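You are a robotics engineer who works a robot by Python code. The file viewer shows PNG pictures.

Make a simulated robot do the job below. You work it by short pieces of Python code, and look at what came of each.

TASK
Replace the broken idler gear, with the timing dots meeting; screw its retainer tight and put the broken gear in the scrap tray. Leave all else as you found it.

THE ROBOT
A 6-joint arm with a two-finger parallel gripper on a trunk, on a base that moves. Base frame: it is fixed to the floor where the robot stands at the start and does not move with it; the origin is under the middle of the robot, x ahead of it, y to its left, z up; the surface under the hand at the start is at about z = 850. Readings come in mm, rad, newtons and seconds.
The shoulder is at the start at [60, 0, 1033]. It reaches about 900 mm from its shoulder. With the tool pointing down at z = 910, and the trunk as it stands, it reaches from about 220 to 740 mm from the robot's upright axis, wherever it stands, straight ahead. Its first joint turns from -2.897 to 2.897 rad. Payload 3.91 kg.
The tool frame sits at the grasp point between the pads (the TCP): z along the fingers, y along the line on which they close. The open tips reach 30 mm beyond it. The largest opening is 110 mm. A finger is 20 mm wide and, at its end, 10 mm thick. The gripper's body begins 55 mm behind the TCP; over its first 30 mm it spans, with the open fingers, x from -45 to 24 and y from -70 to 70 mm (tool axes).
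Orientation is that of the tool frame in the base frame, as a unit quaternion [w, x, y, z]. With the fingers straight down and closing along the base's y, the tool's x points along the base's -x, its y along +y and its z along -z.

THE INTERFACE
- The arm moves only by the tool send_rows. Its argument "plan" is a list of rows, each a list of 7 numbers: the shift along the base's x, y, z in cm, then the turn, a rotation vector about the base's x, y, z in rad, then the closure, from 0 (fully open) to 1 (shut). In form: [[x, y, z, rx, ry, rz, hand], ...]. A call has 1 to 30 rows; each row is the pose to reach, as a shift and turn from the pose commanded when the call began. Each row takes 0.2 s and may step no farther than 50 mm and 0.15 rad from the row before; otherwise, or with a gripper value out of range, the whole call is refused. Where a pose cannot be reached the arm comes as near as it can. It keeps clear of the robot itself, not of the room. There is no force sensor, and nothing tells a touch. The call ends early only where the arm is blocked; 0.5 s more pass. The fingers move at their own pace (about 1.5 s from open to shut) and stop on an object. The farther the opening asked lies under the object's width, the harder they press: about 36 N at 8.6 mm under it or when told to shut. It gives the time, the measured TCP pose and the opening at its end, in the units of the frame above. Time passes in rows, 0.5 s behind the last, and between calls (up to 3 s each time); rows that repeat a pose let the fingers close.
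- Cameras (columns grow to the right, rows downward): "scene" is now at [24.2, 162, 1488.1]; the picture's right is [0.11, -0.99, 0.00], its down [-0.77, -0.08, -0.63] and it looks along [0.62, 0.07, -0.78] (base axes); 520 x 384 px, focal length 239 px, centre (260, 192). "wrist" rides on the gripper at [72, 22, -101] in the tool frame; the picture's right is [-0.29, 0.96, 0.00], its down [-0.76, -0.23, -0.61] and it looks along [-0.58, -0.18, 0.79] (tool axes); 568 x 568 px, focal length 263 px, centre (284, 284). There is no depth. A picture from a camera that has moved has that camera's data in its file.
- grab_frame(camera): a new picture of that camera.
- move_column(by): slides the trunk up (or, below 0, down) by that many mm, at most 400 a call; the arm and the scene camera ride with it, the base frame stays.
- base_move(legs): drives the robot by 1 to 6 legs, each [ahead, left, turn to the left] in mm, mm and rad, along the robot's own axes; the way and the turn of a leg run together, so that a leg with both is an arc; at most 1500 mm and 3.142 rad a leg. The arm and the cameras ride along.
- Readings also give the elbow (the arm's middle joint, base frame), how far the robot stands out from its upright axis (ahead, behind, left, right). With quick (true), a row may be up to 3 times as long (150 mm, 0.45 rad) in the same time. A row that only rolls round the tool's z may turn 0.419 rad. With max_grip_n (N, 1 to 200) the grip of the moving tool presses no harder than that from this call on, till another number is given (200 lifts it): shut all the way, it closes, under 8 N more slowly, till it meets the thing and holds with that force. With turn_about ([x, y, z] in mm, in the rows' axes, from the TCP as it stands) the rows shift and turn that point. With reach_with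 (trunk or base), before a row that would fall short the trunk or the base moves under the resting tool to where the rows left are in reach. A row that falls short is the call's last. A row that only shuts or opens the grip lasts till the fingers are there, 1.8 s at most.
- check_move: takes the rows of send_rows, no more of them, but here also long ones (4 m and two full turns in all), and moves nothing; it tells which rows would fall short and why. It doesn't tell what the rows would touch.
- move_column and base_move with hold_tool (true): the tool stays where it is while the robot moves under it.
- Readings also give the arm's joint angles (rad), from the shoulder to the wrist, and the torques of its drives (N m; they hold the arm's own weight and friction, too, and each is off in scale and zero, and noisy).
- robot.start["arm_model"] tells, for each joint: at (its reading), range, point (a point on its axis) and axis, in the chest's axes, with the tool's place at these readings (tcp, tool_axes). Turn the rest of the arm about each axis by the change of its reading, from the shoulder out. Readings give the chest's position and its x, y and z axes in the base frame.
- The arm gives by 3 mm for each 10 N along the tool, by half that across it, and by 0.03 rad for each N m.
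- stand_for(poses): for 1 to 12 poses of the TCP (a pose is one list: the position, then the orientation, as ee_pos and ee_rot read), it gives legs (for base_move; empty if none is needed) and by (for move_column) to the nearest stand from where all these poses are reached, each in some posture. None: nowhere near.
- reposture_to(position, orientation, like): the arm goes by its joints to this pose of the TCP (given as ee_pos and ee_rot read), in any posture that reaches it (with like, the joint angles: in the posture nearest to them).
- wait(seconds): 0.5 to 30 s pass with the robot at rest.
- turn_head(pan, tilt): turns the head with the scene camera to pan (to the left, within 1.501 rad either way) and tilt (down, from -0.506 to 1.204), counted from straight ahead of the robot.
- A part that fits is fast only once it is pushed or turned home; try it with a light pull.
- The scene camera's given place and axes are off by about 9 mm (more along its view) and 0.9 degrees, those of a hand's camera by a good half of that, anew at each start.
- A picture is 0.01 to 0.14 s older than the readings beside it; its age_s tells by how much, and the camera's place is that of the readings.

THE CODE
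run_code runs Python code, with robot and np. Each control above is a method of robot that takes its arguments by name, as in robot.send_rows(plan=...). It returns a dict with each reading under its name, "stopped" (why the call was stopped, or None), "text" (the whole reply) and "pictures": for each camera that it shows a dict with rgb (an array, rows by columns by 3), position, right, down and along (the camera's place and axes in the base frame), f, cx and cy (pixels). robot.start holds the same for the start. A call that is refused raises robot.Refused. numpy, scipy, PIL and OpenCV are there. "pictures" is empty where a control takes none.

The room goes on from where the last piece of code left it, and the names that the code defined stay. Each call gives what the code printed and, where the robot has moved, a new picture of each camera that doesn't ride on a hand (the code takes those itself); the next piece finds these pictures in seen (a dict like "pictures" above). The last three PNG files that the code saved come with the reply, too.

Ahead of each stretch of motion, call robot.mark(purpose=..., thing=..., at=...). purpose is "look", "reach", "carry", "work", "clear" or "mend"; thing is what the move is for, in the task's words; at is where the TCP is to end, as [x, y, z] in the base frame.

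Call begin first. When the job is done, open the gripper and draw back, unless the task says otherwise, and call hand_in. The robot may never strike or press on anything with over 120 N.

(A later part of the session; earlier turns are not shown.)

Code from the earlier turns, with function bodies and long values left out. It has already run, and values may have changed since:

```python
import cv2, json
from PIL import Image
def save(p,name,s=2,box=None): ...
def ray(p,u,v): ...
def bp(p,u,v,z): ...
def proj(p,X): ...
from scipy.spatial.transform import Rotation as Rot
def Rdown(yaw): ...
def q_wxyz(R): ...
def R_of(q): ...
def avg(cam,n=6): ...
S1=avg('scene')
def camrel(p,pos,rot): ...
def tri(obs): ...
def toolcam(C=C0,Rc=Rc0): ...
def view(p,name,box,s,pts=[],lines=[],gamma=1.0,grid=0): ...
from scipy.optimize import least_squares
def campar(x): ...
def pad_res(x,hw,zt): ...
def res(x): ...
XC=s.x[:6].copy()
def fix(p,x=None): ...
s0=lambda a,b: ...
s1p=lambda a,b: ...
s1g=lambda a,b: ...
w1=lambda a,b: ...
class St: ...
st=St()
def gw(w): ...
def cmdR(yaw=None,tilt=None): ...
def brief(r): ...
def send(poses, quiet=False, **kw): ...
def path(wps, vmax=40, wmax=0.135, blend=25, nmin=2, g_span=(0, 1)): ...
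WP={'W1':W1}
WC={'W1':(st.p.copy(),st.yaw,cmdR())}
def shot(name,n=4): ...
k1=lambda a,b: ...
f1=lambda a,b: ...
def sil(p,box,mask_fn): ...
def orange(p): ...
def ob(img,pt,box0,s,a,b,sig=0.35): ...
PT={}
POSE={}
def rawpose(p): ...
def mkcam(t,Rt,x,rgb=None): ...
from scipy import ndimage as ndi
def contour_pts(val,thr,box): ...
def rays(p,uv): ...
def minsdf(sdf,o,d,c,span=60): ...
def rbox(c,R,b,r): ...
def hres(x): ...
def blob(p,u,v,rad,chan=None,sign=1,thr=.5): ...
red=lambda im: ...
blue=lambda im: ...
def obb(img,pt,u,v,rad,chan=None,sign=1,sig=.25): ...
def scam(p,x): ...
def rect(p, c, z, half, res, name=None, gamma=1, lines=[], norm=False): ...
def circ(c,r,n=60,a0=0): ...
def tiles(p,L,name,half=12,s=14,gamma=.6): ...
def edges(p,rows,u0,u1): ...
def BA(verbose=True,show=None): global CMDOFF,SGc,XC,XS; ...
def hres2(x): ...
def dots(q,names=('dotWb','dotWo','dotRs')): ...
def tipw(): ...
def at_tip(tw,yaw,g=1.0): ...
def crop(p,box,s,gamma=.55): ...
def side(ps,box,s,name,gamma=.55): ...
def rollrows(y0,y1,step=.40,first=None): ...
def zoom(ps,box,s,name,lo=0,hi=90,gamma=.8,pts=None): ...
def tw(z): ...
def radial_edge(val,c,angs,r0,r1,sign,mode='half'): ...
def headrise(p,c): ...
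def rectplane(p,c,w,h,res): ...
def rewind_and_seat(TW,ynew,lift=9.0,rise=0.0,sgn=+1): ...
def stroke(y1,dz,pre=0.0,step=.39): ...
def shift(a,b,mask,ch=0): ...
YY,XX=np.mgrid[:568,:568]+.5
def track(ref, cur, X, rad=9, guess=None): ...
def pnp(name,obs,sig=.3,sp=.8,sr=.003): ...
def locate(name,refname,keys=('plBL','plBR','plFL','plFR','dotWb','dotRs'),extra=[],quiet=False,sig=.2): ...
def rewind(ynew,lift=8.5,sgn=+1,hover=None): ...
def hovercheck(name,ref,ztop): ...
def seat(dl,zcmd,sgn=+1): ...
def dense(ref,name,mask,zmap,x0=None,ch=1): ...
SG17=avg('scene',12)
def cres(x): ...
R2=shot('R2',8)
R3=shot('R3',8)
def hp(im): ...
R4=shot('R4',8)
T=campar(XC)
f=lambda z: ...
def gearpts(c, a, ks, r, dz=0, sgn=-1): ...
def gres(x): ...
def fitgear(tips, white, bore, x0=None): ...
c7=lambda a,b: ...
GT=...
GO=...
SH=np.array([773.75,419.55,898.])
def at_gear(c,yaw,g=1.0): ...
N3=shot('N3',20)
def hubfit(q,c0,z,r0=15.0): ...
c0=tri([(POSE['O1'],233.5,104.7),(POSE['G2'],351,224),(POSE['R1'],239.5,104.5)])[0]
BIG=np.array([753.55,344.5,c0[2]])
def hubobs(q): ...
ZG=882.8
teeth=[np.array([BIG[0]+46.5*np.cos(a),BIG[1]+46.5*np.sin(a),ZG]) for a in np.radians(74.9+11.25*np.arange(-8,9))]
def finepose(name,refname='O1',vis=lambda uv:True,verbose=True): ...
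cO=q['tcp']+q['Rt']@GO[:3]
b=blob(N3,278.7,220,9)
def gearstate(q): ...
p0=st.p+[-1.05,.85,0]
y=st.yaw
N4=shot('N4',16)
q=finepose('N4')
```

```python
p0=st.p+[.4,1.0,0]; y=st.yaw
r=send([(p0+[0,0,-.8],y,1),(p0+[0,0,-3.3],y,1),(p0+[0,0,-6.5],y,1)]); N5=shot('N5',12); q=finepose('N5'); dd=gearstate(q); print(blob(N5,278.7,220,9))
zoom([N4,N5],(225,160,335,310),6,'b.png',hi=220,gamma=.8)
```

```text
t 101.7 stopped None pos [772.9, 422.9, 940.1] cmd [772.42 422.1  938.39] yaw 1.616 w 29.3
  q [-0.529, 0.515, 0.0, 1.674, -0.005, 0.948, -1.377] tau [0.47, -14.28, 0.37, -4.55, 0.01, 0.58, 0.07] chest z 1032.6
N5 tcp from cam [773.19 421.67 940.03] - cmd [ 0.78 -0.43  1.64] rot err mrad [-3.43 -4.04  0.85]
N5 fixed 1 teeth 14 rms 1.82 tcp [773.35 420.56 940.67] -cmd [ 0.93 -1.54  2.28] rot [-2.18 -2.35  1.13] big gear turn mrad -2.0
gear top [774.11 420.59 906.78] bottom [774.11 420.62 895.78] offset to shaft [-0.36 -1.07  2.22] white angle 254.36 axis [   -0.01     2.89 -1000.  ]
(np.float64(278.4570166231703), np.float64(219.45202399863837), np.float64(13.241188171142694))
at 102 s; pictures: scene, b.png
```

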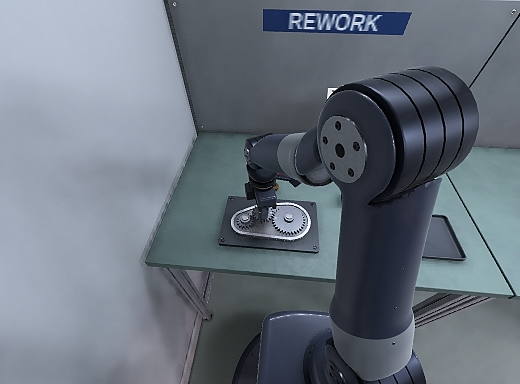

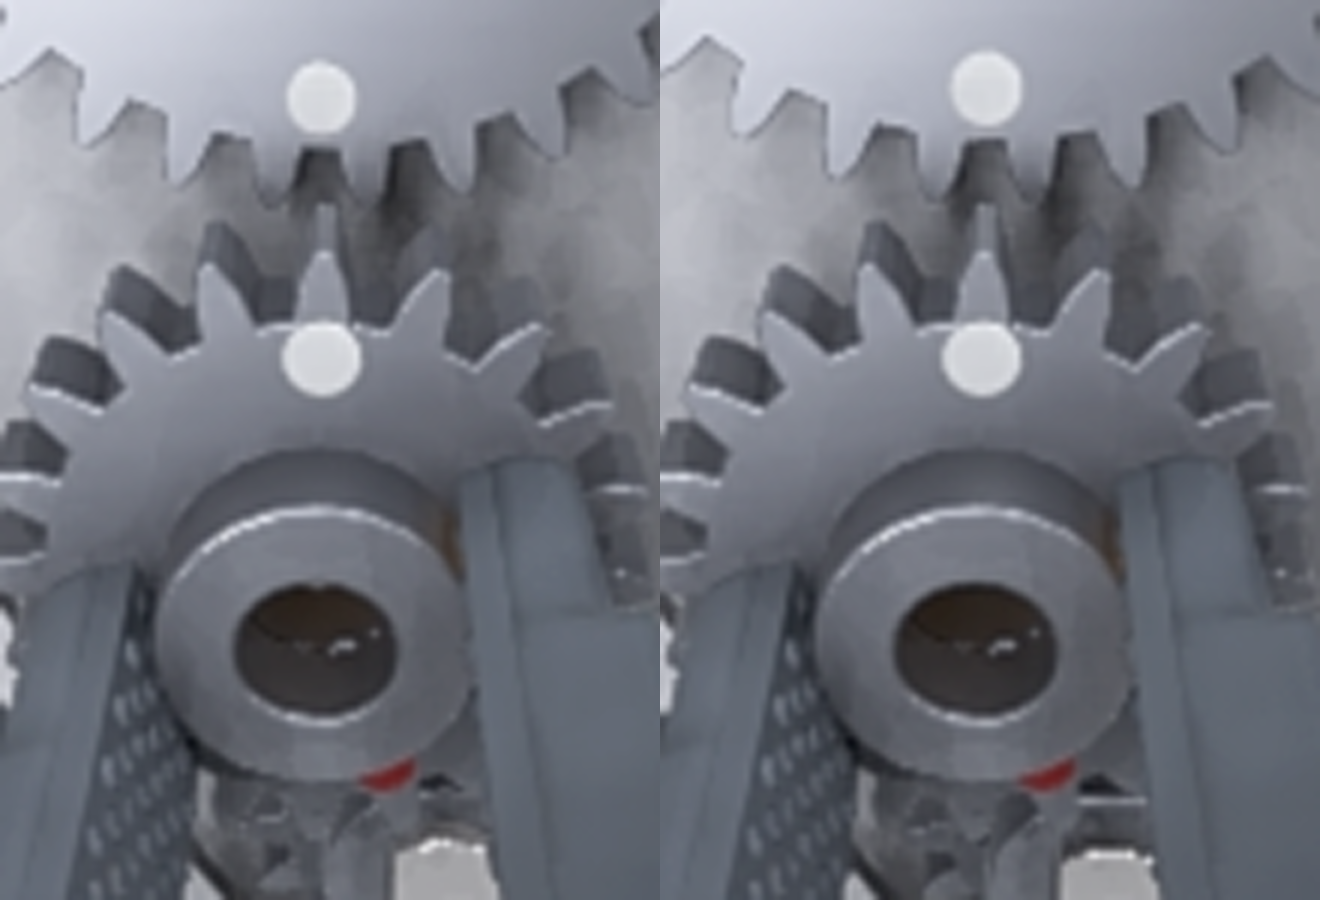

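```python
def circfit(p,cam,c0,z,r0,sign,angs=None,w=1.6,ch=None):
    im=p['rgb'].astype(float); g=im.mean(2) if ch is None else ch(im); pts=[]
    for a in (np.radians(np.arange(0,360,6)) if angs is None else np.radians(angs)):
        rs=np.arange(r0-w,r0+w,.03); X=np.stack([c0[0]+rs*np.cos(a),c0[1]+rs*np.sin(a),np.full(len(rs),z)],-1); uv=proj(cam,X)
        pr=ndi.map_coordinates(g,[uv[:,1]-.5,uv[:,0]-.5],order=3); d=ndi.gaussian_filter1d(pr,6,order=1)*sign; k=np.argmax(d[5:-5])+5; pts.append(X[k])
    pts=np.array(pts); s=least_squares(lambda x:np.hypot(*(pts[:,:2]-x[:2]).T)-x[2],[c0[0],c0[1],r0],loss='cauchy',f_scale=.1); return s.x,round(float(np.median(abs(s.fun))),3)
for n in('O3','O4','N2','N3','N5'):
    c=circfit(WP[n],T,[0,0],20.7,7.3,+1); c=circfit(WP[n],T,c[0],20.7,c[0][2],+1,w=1.0)
    uv=(265.4,223) if n[0]=='O' else (278.5,219.5); b=blob(WP[n],*uv,9.5); wd=bp(T,b[0],b[1],32.4)
    print(n,'bore',c,'dot',wd,'dia px',round(b[2],2),'dot-bore',np.linalg.norm(wd[:2]-c[0][:2]).round(2))
a=rect(dict(T,rgb=WP['O3']['rgb']),[0,0],32.4,38,.1,None,.7); b=rect(dict(T,rgb=WP['N3']['rgb']),[0,0],32.4,38,.1,None,.7)
b=cv2.warpAffine(b,cv2.getRotationMatrix2D((380,380),-18.6,1),(760,760))
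Image.fromarray(np.hstack([a,b])).save('a.png')
for n in('N3','N4','N5'):
    q=POSE[n]; print(n,hubfit(q,BIG,BIG[2]),bp(q,*blob(q,*proj(q,PT['dotWb']),9,lambda im:im[...,0]-.75*im[...,2])[:2],PT['dotWb'][2]),PT['dotWb'])
```

```text
O3 bore (array([ 0.02, -0.3 ,  7.36]), 0.108) dot [22.86 -0.36 32.4 ] dia px 13.0 dot-bore 22.83
O4 bore (array([ 0.05, -0.24,  7.37]), 0.056) dot [22.85 -0.32 32.4 ] dia px 13.09 dot-bore 22.8
N2 bore (array([ 0.7 , -0.45,  7.44]), 0.075) dot [22.92  6.59 32.4 ] dia px 14.16 dot-bore 23.3
N3 bore (array([ 0.72, -0.39,  7.4 ]), 0.048) dot [22.69  6.77 32.4 ] dia px 13.28 dot-bore 23.11
N5 bore (array([ 0.73, -0.39,  7.39]), 0.046) dot [22.7   6.76 32.4 ] dia px 13.29 dot-bore 23.11
N3 (array([752.97, 344.73,  15.07]), np.float64(0.0520398658593324)) [763.56 382.32 883.02] [763.39 382.34 883.02]
N4 (array([753.  , 344.72,  15.09]), np.float64(0.05777808511620108)) [763.6  382.27 883.02] [763.39 382.34 883.02]
N5 (array([753.07, 344.68,  15.11]), np.float64(0.03860830087399858)) [763.63 382.32 883.02] [763.39 382.34 883.02]
at 102 s; pictures: a.png
```

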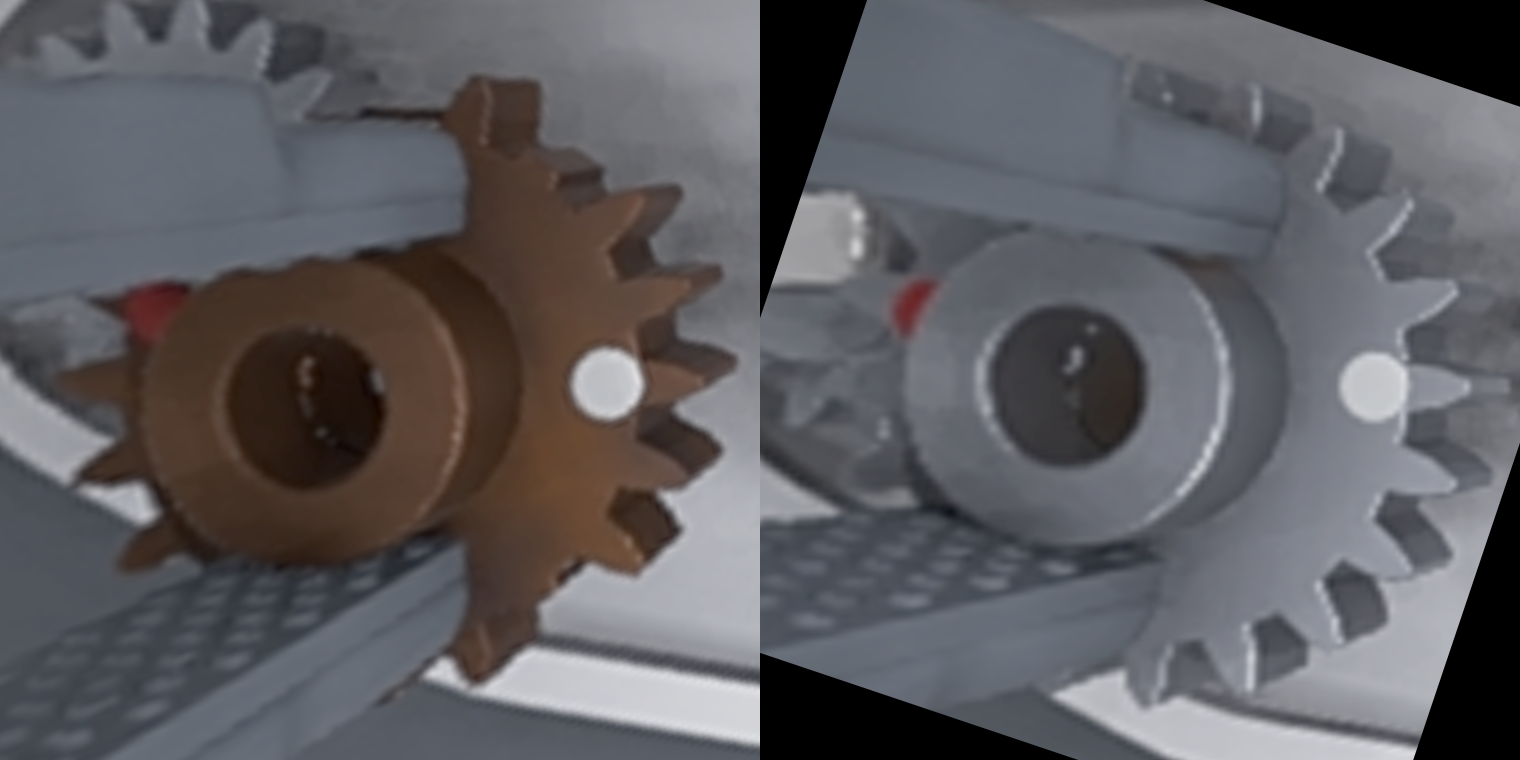

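```python
GT[:3]=[0.75,-0.38,32.3]
p0=st.p.copy(); y=st.yaw
r=send([(p0+[-.4,-.3,-.6],y,1),(p0+[-.6,-.8,-1.8],y,1),(p0+[-.2,-.6,-3.2],y,1)]); N6=shot('N6',12); q=finepose('N6'); dd=gearstate(q); print(blob(N6,278.7,220,9))
zoom([N5,N6],(225,160,335,310),6,'b.png',hi=220,gamma=.8)
```

```text
t 102.6 stopped None pos [771.5, 422.4, 935.7] cmd [772.22 421.5  935.19] yaw 1.616 w 29.3
  q [-0.525, 0.522, 0.0, 1.677, 0.002, 0.935, -1.386] tau [0.84, -14.82, 0.21, -3.61, -0.12, 1.24, 0.14] chest z 1032.4
N6 tcp from cam [773.18 421.44 937.07] - cmd [ 0.96 -0.07  1.88] rot err mrad [-0.16 -4.35  2.86]
N6 fixed 1 teeth 12 rms 2.05 tcp [773.45 420.48 936.28] -cmd [ 1.23 -1.02  1.09] rot [ 1.83 -2.56  3.14] big gear turn mrad -0.4
gear top [773.94 419.81 903.98] bottom [773.95 419.89 892.98] offset to shaft [-0.2  -0.34  5.02] white angle 254.48 axis [   0.19    6.9  -999.98]
(np.float64(278.47344390077376), np.float64(219.4504722348657), np.float64(13.222394071666713))
at 103 s; pictures: scene, b.png
```

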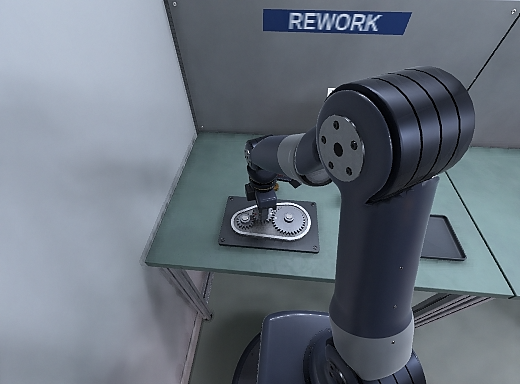

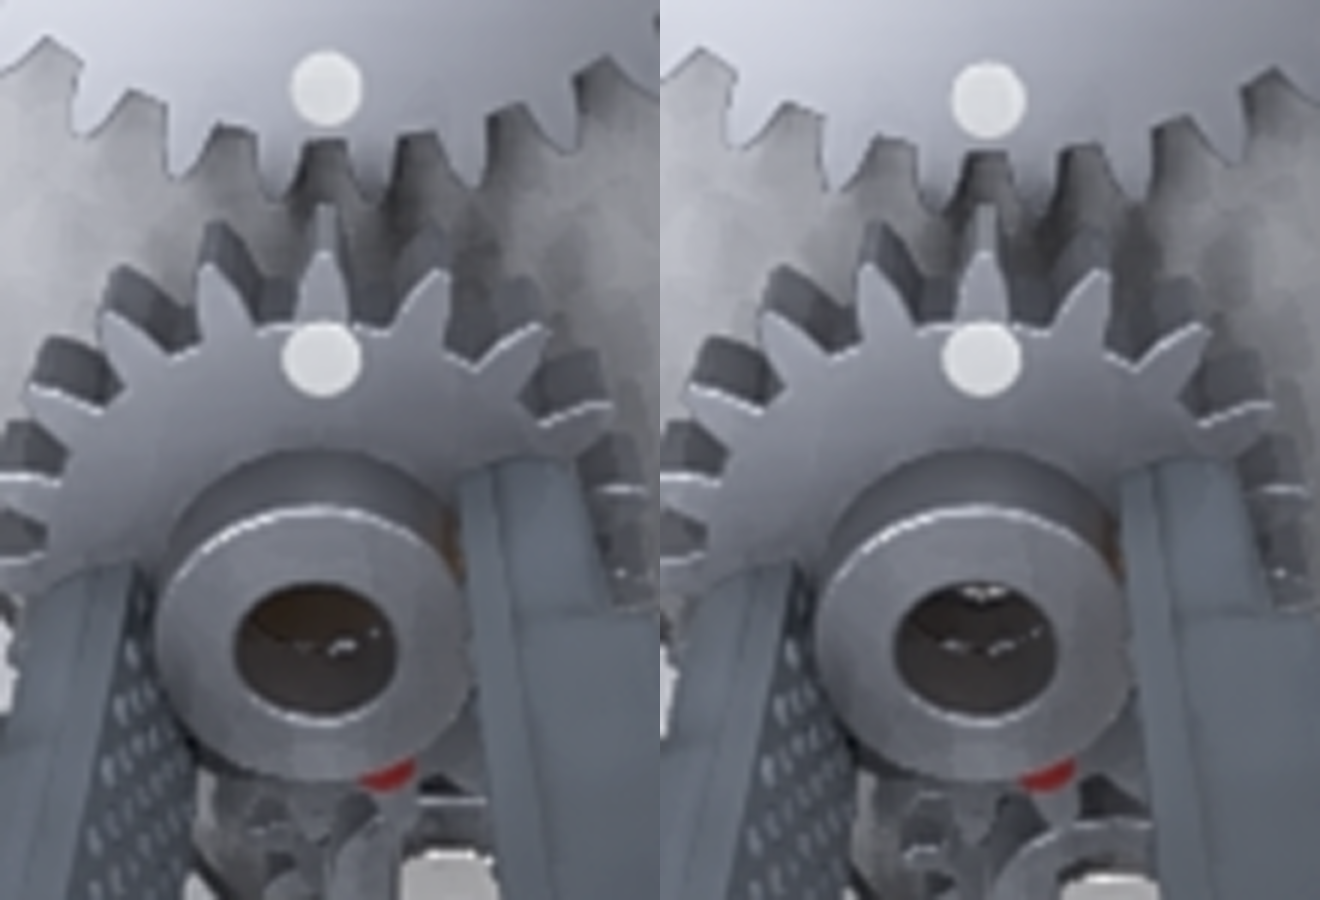

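```python
p0=st.p+[.7,.2,0]; y=st.yaw-.002
f=lambda z:np.r_[p0[:2],z]
r=send([(f(932),y,1),(f(928),y,1),(f(924.5),y,1),(f(921.5),y,1)]); N7=shot('N7',12)
zoom([N7],(210,170,360,330),7,'b.png',hi=220,gamma=.7)
```

```text
t 103.6 stopped None pos [772.9, 421.8, 922.8] cmd [772.92 421.7  921.5 ] yaw 1.614 w 29.3
  q [-0.527, 0.55, 0.0, 1.686, -0.002, 0.904, -1.381] tau [0.26, -15.57, 0.44, -3.61, 0.18, 0.97, 0.06] chest z 1032.5
N7 tcp from cam [773.6  420.42 923.62] - cmd [ 0.68 -1.28  2.12] rot err mrad [-1.91 -3.22  3.  ]
at 104 s; pictures: scene, b.png
```

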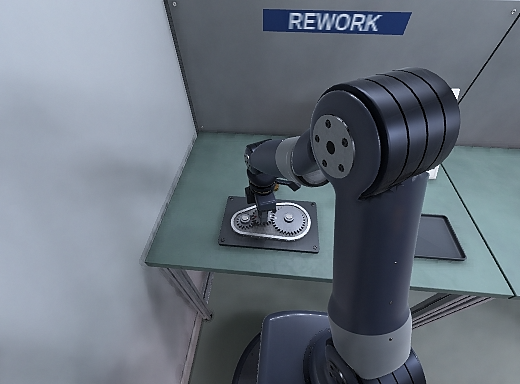

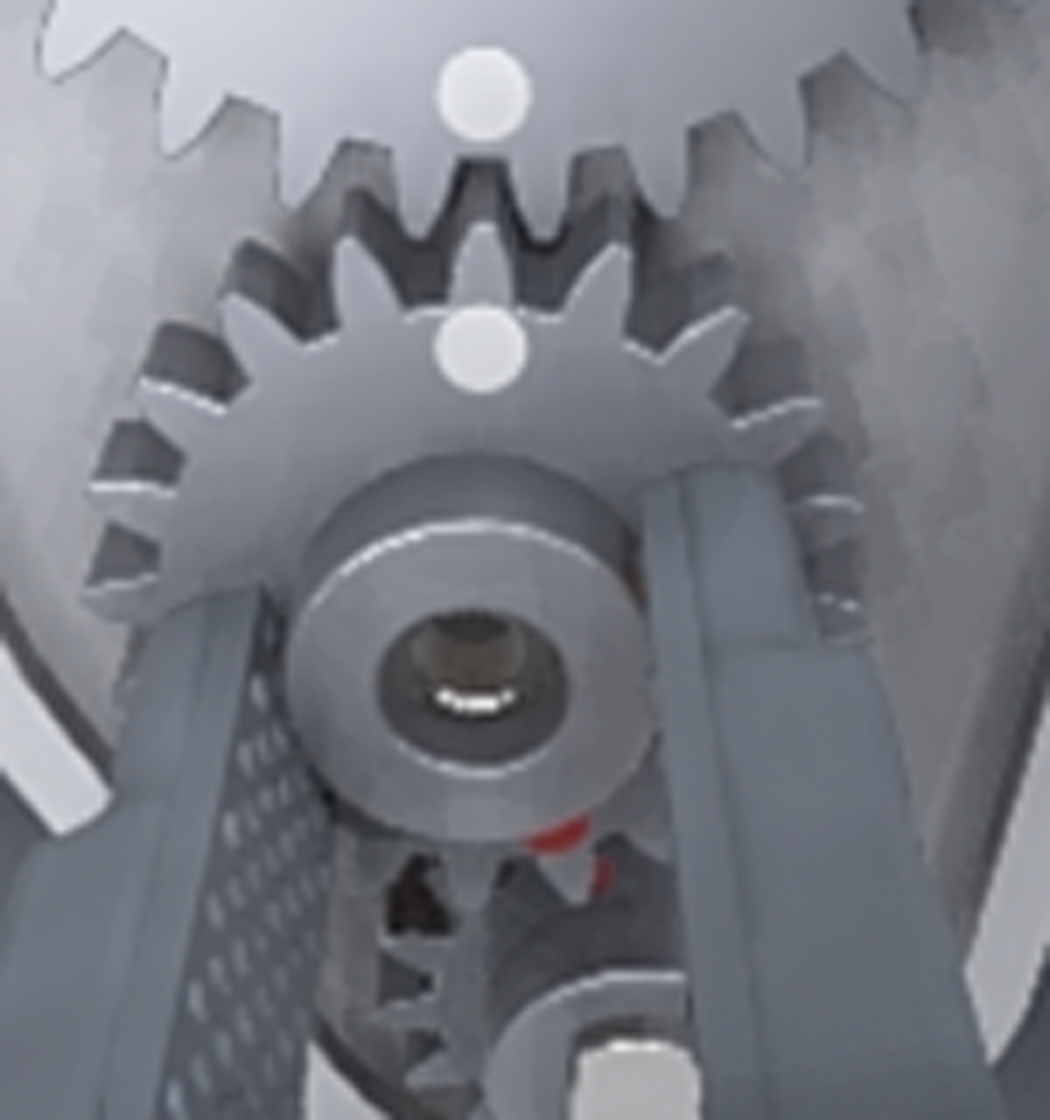

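```python
p0=st.p+[.6,0,0]; y=st.yaw
f=lambda z:np.r_[p0[:2],z]
r=send([(f(919),y,1),(f(916.2),y,1),(f(913.8),y,1)]); N8=shot('N8',12)
zoom([N8],(210,170,360,330),7,'b.png',hi=220,gamma=.7); q=finepose('N8'); gearstate(q);
```

```text
t 104.5 stopped None pos [772.7, 422.1, 913.1] cmd [773.52 421.7  913.8 ] yaw 1.614 w 29.3
  q [-0.525, 0.565, 0.0, 1.691, 0.0, 0.881, -1.384] tau [1.09, -14.95, 0.41, -2.76, -0.15, 1.03, 0.08] chest z 1032.5
N8 tcp from cam [774.69 422.28 913.45] - cmd [ 1.17  0.58 -0.35] rot err mrad [-2.5  -1.74  3.84]
N8 fixed 1 teeth 13 rms 2.9 tcp [773.53 420.58 914.99] -cmd [ 0.01 -1.13  1.19] rot [-1.01  0.72  3.46] big gear turn mrad 0.7
gear top [773.92 419.81 882.69] bottom [773.88 419.86 871.69] offset to shaft [-0.13 -0.31 26.31] white angle 254.38 axis [  -3.08    4.07 -999.99]
at 105 s; pictures: scene, b.png
```

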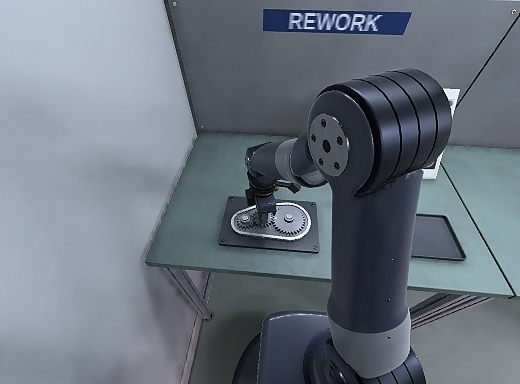

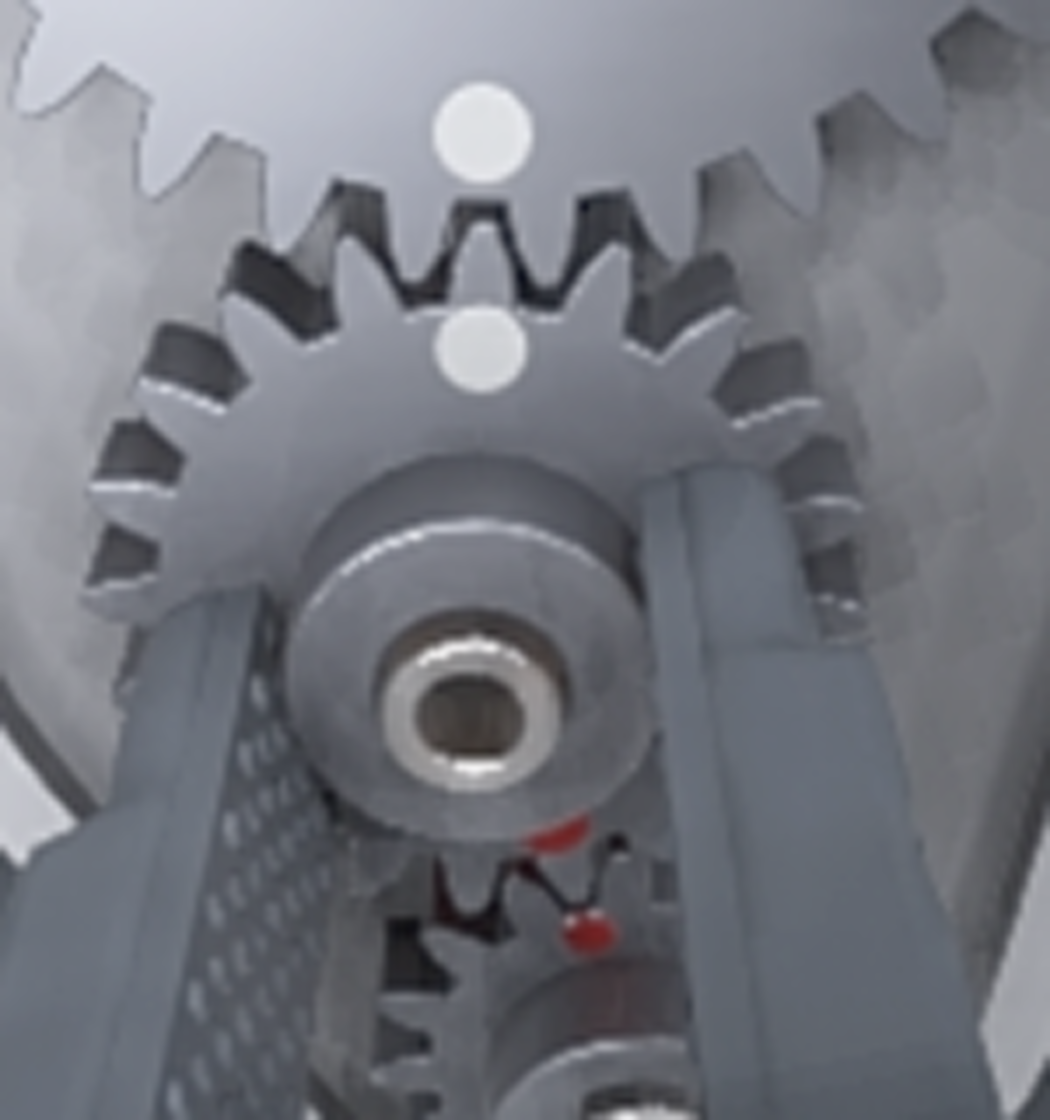

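```python
robot.mark(purpose='clear',thing='new idler gear',at=[774,421,950])
y=st.yaw; p0=st.p+[0,0,.8]
r=send([(p0,y,gw(42))],quiet=True); N9=shot('N9',4)
o1=POSE['O1']; n3=POSE['N3']; o4=fix(WP['O4']); r5=fix(WP['R5'])
Xq,e=tri([(o1,82.5,250.7),(n3,50.8,179),(o4,509.5,179.8)]); print('screw on bench',Xq,e)
robot.mark(purpose='reach',thing='retainer with its screw',at=[909,353,884])
P=path([(np.r_[p0[:2],955],y,gw(42)),([909.1,353.5,950],1.31,gw(46)),([909.1,353.5,915],1.29,gw(46))],blend=25,vmax=36)
r=send(P); R6=shot('R6',10); zoom([N9,R6],(215,170,350,330),5,'a.png',hi=220,gamma=.7)
```

```text
N9 tcp from cam [771.24 419.09 914.39] - cmd [-2.28 -2.62 -0.21] rot err mrad [-2.49  1.52  4.16]
screw on bench [908.44 352.53 871.86] [array([-0.2,  0.4]), array([ 0.4, -0.2]), array([-0. , -0.2])]
t 107.1 stopped None pos [909.3, 353.4, 915.9] cmd [909.1 353.5 915. ] yaw 1.29 w 46.3
  q [-0.344, 0.836, 0.0, 1.197, -0.002, 1.108, -1.239] tau [-0.06, -21.76, 0.12, -6.0, 0.04, 0.02, 0.08] chest z 1032.5
R6 tcp from cam [908.41 352.74 916.37] - cmd [-0.69 -0.76  1.37] rot err mrad [-3.71  2.52  1.72]
at 107 s; pictures: scene, a.png
```

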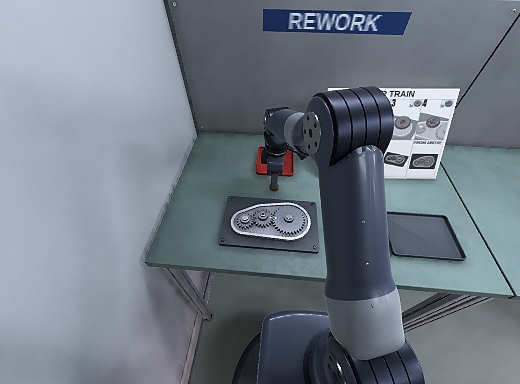

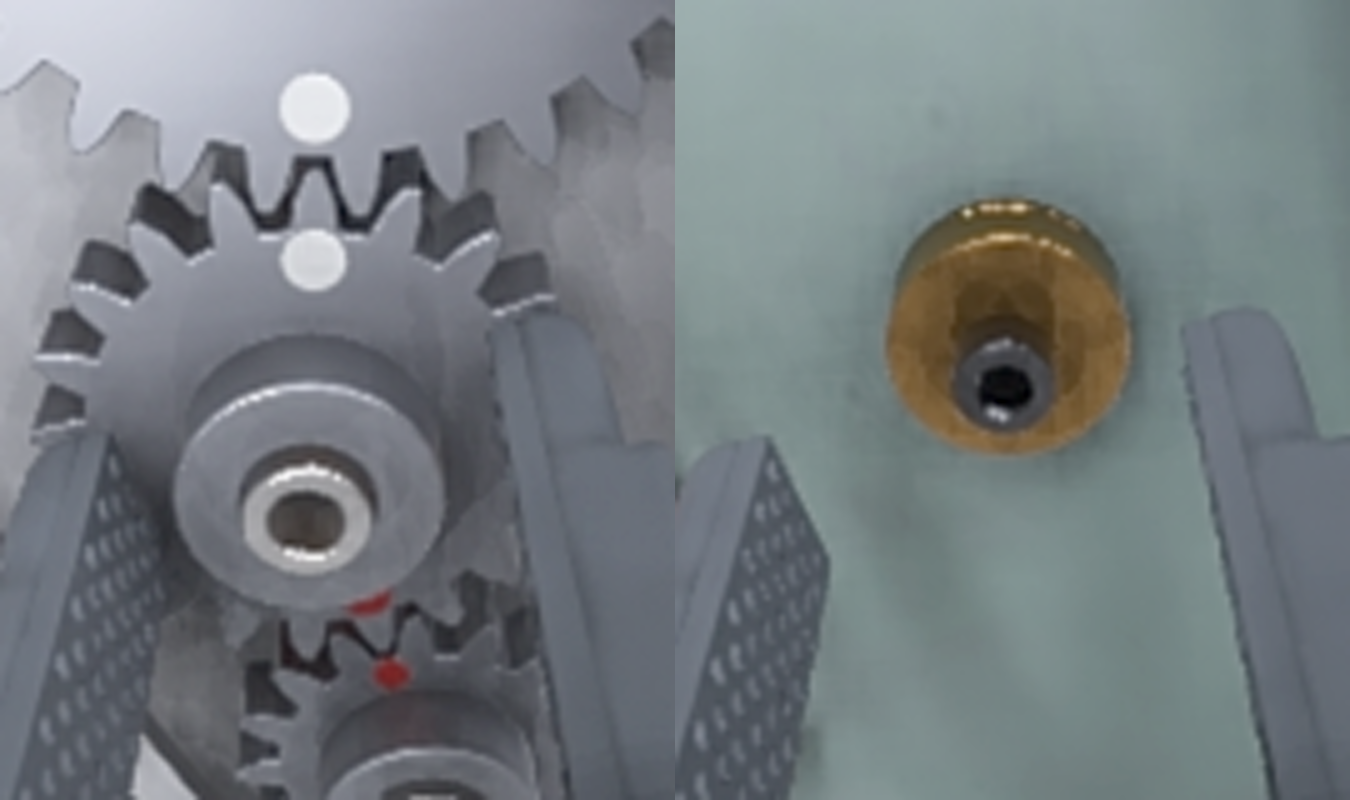

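```python
c=bp(T,281.8,239.4,53.3); d=cmdR().apply([c[0],c[1]+.3,0]); print(c,d)
y=st.yaw; pg=np.r_[(st.p+d)[:2],883.0]
P=path([(pg+[0,0,14],y,gw(43)),(pg,y,gw(40))],vmax=20,blend=8)+[(pg,y,1.0)]
r=send(P); R7=shot('R7',8)
robot.mark(purpose='carry',thing='retainer with its screw onto the shaft',at=[774,420,930])
P=path([(np.r_[pg[:2],955],y,1),([773.6,421.2,965],y,1),([773.6,421.2,941],y,1)],blend=22,vmax=36)
r=send(P); R8=shot('R8',16); zoom([R3,R8],(225,165,335,310),6,'a.png',hi=220,gamma=.7); zoom([R4,R7],(230,190,335,310),6,'b.png',hi=200,gamma=.7)
```

```text
[ 0.68  1.79 53.3 ] [-2.19 -0.07  0.  ]
t 108.5 stopped None pos [906.5, 352.5, 883.5] cmd [906.91 353.43 883.  ] yaw 1.29 w 30.9
  q [-0.342, 0.881, 0.0, 1.227, -0.003, 1.035, -1.239] tau [0.24, -22.06, -0.03, -5.23, 0.19, 0.05, 0.08] chest z 1032.5
R7 tcp from cam [906.12 352.58 884.16] - cmd [-0.79 -0.85  1.16] rot err mrad [-4.17  4.5   1.57]
t 110.6 stopped None pos [775.5, 422.3, 942.3] cmd [773.6 421.2 941. ] yaw 1.29 w 31.0
  q [-0.525, 0.52, 0.0, 1.656, -0.003, 0.969, -1.056] tau [0.15, -16.11, 0.32, -5.59, 0.17, 0.1, 0.04] chest z 1032.5
R8 tcp from cam [776.49 420.6  942.7 ] - cmd [ 2.89 -0.6   1.7 ] rot err mrad [-4.79  5.12  0.97]
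at 111 s; pictures: scene, a.png, b.png
```

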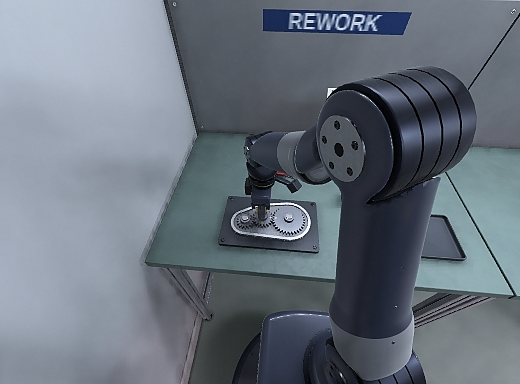

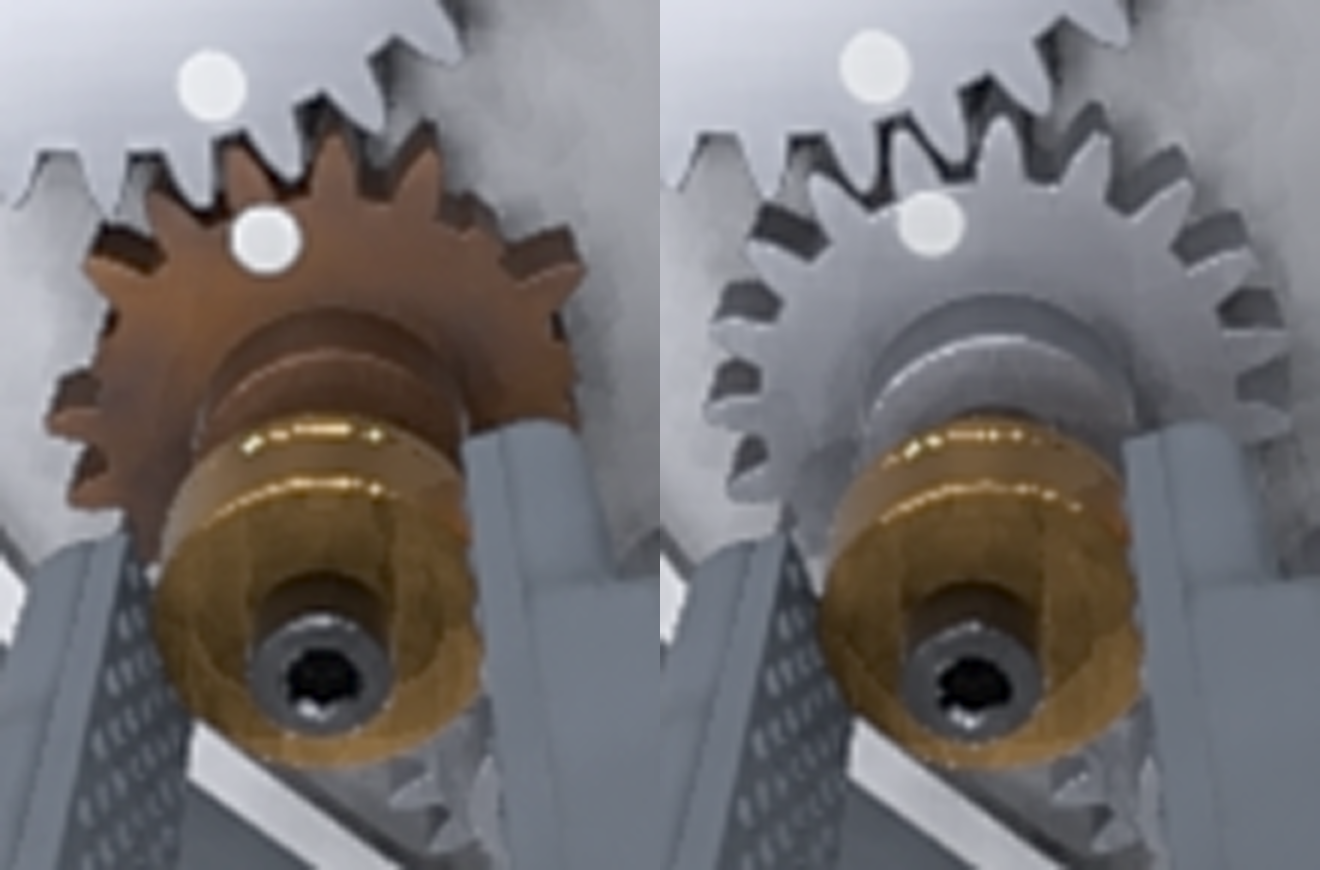

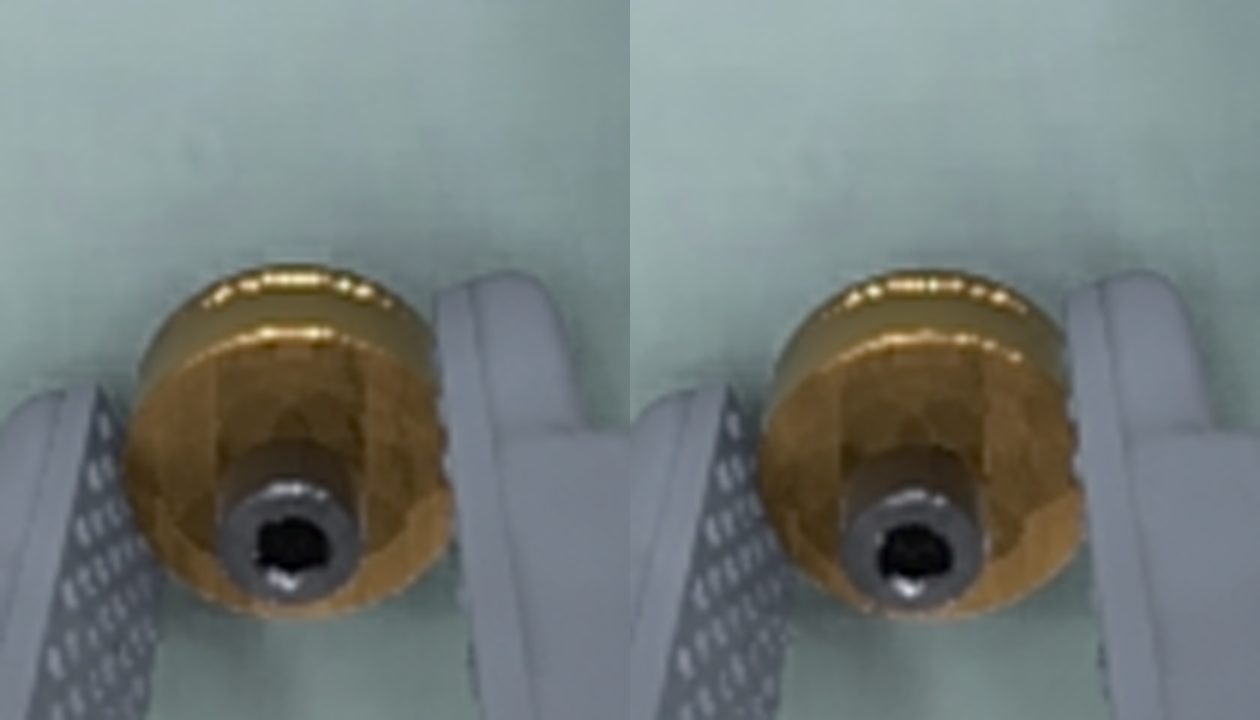

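```python
q2=finepose('R2'); q3=finepose('R3'); q8=finepose('R8')
for n in('R2','R3','R8'): print(n,hubfit(POSE[n],BIG,BIG[2]))
mr=(np.hypot(XX-278.5,YY-262)<30)&(np.hypot(XX-278.5,YY-266)>20)&(YY<250)&(abs(XX-278.5)<20)
mr2=(np.hypot(XX-278.5,YY-268)<29)&(np.hypot(XX-278.5,YY-268)>21)&(YY>285)&(XX<283)
rb=lambda n:dict(rgb=np.repeat(orange(WP[n])[...,None],3,2))
sh1=shift(rb('R4'),rb('R7'),mr); sh2=shift(rb('R4'),rb('R7'),mr2); print(sh1,sh2,shift(WP['R3'],WP['R8'],mr),shift(WP['R2'],WP['R3'],mr))
RT=q2['Rt'].T@(np.array([773.7,419.6,896.5])-q2['tcp']); print('retainer bottom in tool (ref)',RT)
RT=RT+[-.3,0.0,0]
def retstate(q):
    c=q['tcp']+q['Rt']@RT; print('retainer bottom',c,'to go',np.array([773.7,419.6,896.5])-c); return np.array([773.7,419.6,896.5])-c
dd=retstate(q8)
```

```text
R2 fixed 2 teeth 18 rms 0.66 tcp [773.61 418.65 930.07] -cmd [-0.09 -1.75  0.27] rot [-7.96  0.51 -2.15] big gear turn mrad 1.9
R3 fixed 2 teeth 18 rms 0.4 tcp [773.52 418.54 944.9 ] -cmd [-0.18 -1.86  1.1 ] rot [-5.98 -1.64 -3.26] big gear turn mrad 0.3
R8 fixed 2 teeth 17 rms 0.82 tcp [775.5  420.24 942.89] -cmd [ 1.9  -0.96  1.89] rot [-6.61  5.2   1.56] big gear turn mrad 0.0
R2 (array([753.65, 344.42,  15.14]), np.float64(0.03865758445592604))
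R3 (array([753.55, 344.46,  15.09]), np.float64(0.05507958843521621))
R8 (array([753.53, 344.42,  15.1 ]), np.float64(0.038148917587020215))
[0.64 0.86] [-0.38  0.48] [-0.08  0.97] [-0.06 -0.02]
retainer bottom in tool (ref) [-1.2   0.23 33.56]
retainer bottom [775.51 421.53 909.31] to go [ -1.81  -1.93 -12.81]
at 111 s; pictures: none, as the robot has not moved
```

```python
y=st.yaw; p0=st.p+[-1.2,-1.7,0]
r=send([(p0+[0,0,-3],y,1),(p0+[0,0,-6],y,1)]); R9=shot('R9',12); q=finepose('R9'); dd=retstate(q)
```

```text
t 111.4 stopped None pos [773.2, 419.2, 935.4] cmd [772.4 419.5 935. ] yaw 1.29 w 31.0
  q [-0.524, 0.527, 0.0, 1.672, -0.003, 0.946, -1.058] tau [-0.11, -15.85, 0.38, -5.62, 0.18, 0.18, 0.08] chest z 1032.5
R9 tcp from cam [772.55 419.33 934.97] - cmd [ 0.15 -0.17 -0.03] rot err mrad [-6.8   5.06  1.81]
R9 fixed 2 teeth 17 rms 0.84 tcp [772.88 419.18 935.89] -cmd [ 0.48 -0.32  0.89] rot [-8.29  2.09  1.65] big gear turn mrad 0.0
retainer bottom [773.   420.41 902.31] to go [ 0.7  -0.81 -5.81]
at 111 s; pictures: scene
```

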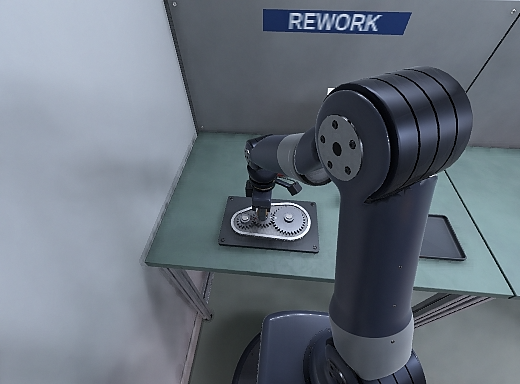

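```python
y=st.yaw; p0=st.p+[.7,-.7,0]
r=send([(p0+[0,0,-1],y,1),(p0+[0,0,-3.5],y,1),(p0+[0,0,-6.5],y,1)]); R10=shot('R10',12); q=finepose('R10'); dd=retstate(q)
zoom([R2,R10],(225,175,335,310),6,'a.png',hi=220,gamma=.7)
```

```text
t 112.4 stopped None pos [773.5, 418.8, 930.6] cmd [773.1 418.8 928.5] yaw 1.29 w 31.0
  q [-0.52, 0.538, 0.0, 1.674, -0.003, 0.934, -1.063] tau [0.65, -13.76, 0.52, -4.75, 0.1, -0.38, 0.07] chest z 1032.6
R10 tcp from cam [773.82 416.44 931.79] - cmd [ 0.72 -2.36  3.29] rot err mrad [-5.05  4.79  2.71]
R10 fixed 2 teeth 17 rms 0.86 tcp [773.16 417.73 931.37] -cmd [ 0.06 -1.07  2.87] rot [-6.7   2.62  2.36] big gear turn mrad 0.7
retainer bottom [773.26 419.01 897.79] to go [ 0.44  0.59 -1.29]
at 112 s; pictures: scene, a.png
```

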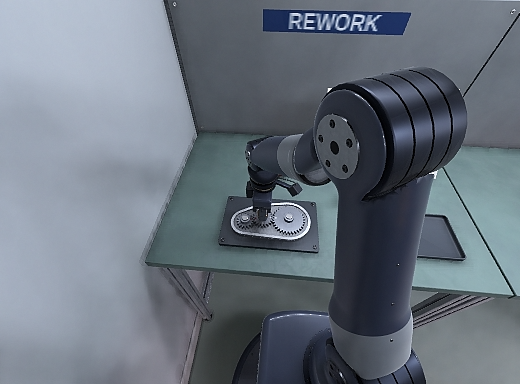

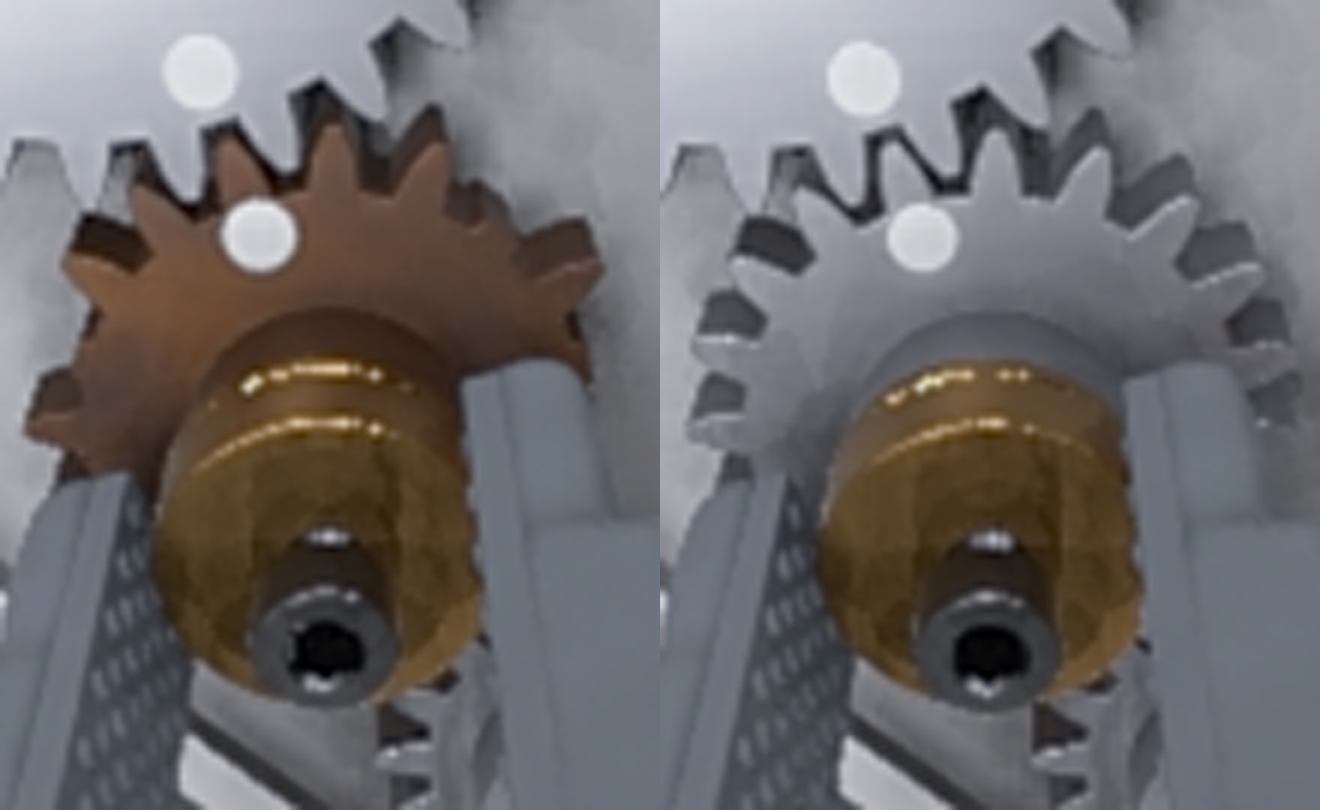

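```python
robot.mark(purpose='clear',thing='retainer with its screw',at=[774,420,965])
y=st.yaw; p0=st.p+[.2,0,1.6]
r=send([(p0,y,gw(44))],quiet=True); R11=shot('R11',8)
robot.mark(purpose='reach',thing='hex key',at=[807,112,970])
P=path([(np.r_[p0[:2],985],y,gw(44)),([785,185,1045],1.22,gw(52))],blend=30,vmax=42)
r=send(P); H4=shot('H4',10); save(H4,'a.png',2); zoom([R2,R11],(225,175,335,310),6,'b.png',hi=220,gamma=.7)
SH4=avg('scene',8); side([S1,SH4,SG17],(248,198,278,230),16,'c.png',.8)
```

```text
R11 tcp from cam [773.85 416.16 931.41] - cmd [ 0.55 -2.64  1.31] rot err mrad [-5.84  5.6   2.58]
t 115.8 stopped None pos [783.1, 185.9, 1045.6] cmd [ 785.  185. 1045.] yaw 1.22 w 53.0
  q [0.038, 0.422, 0.0, 1.443, -0.002, 1.276, -1.548] tau [-0.11, -15.3, 0.48, -6.69, 0.12, -0.03, 0.12] chest z 1032.5
H4 tcp from cam [ 784.16  185.05 1046.62] - cmd [-0.84  0.05  1.62] rot err mrad [-3.12  2.18 -2.01]
at 116 s; pictures: scene, a.png, b.png, c.png
```

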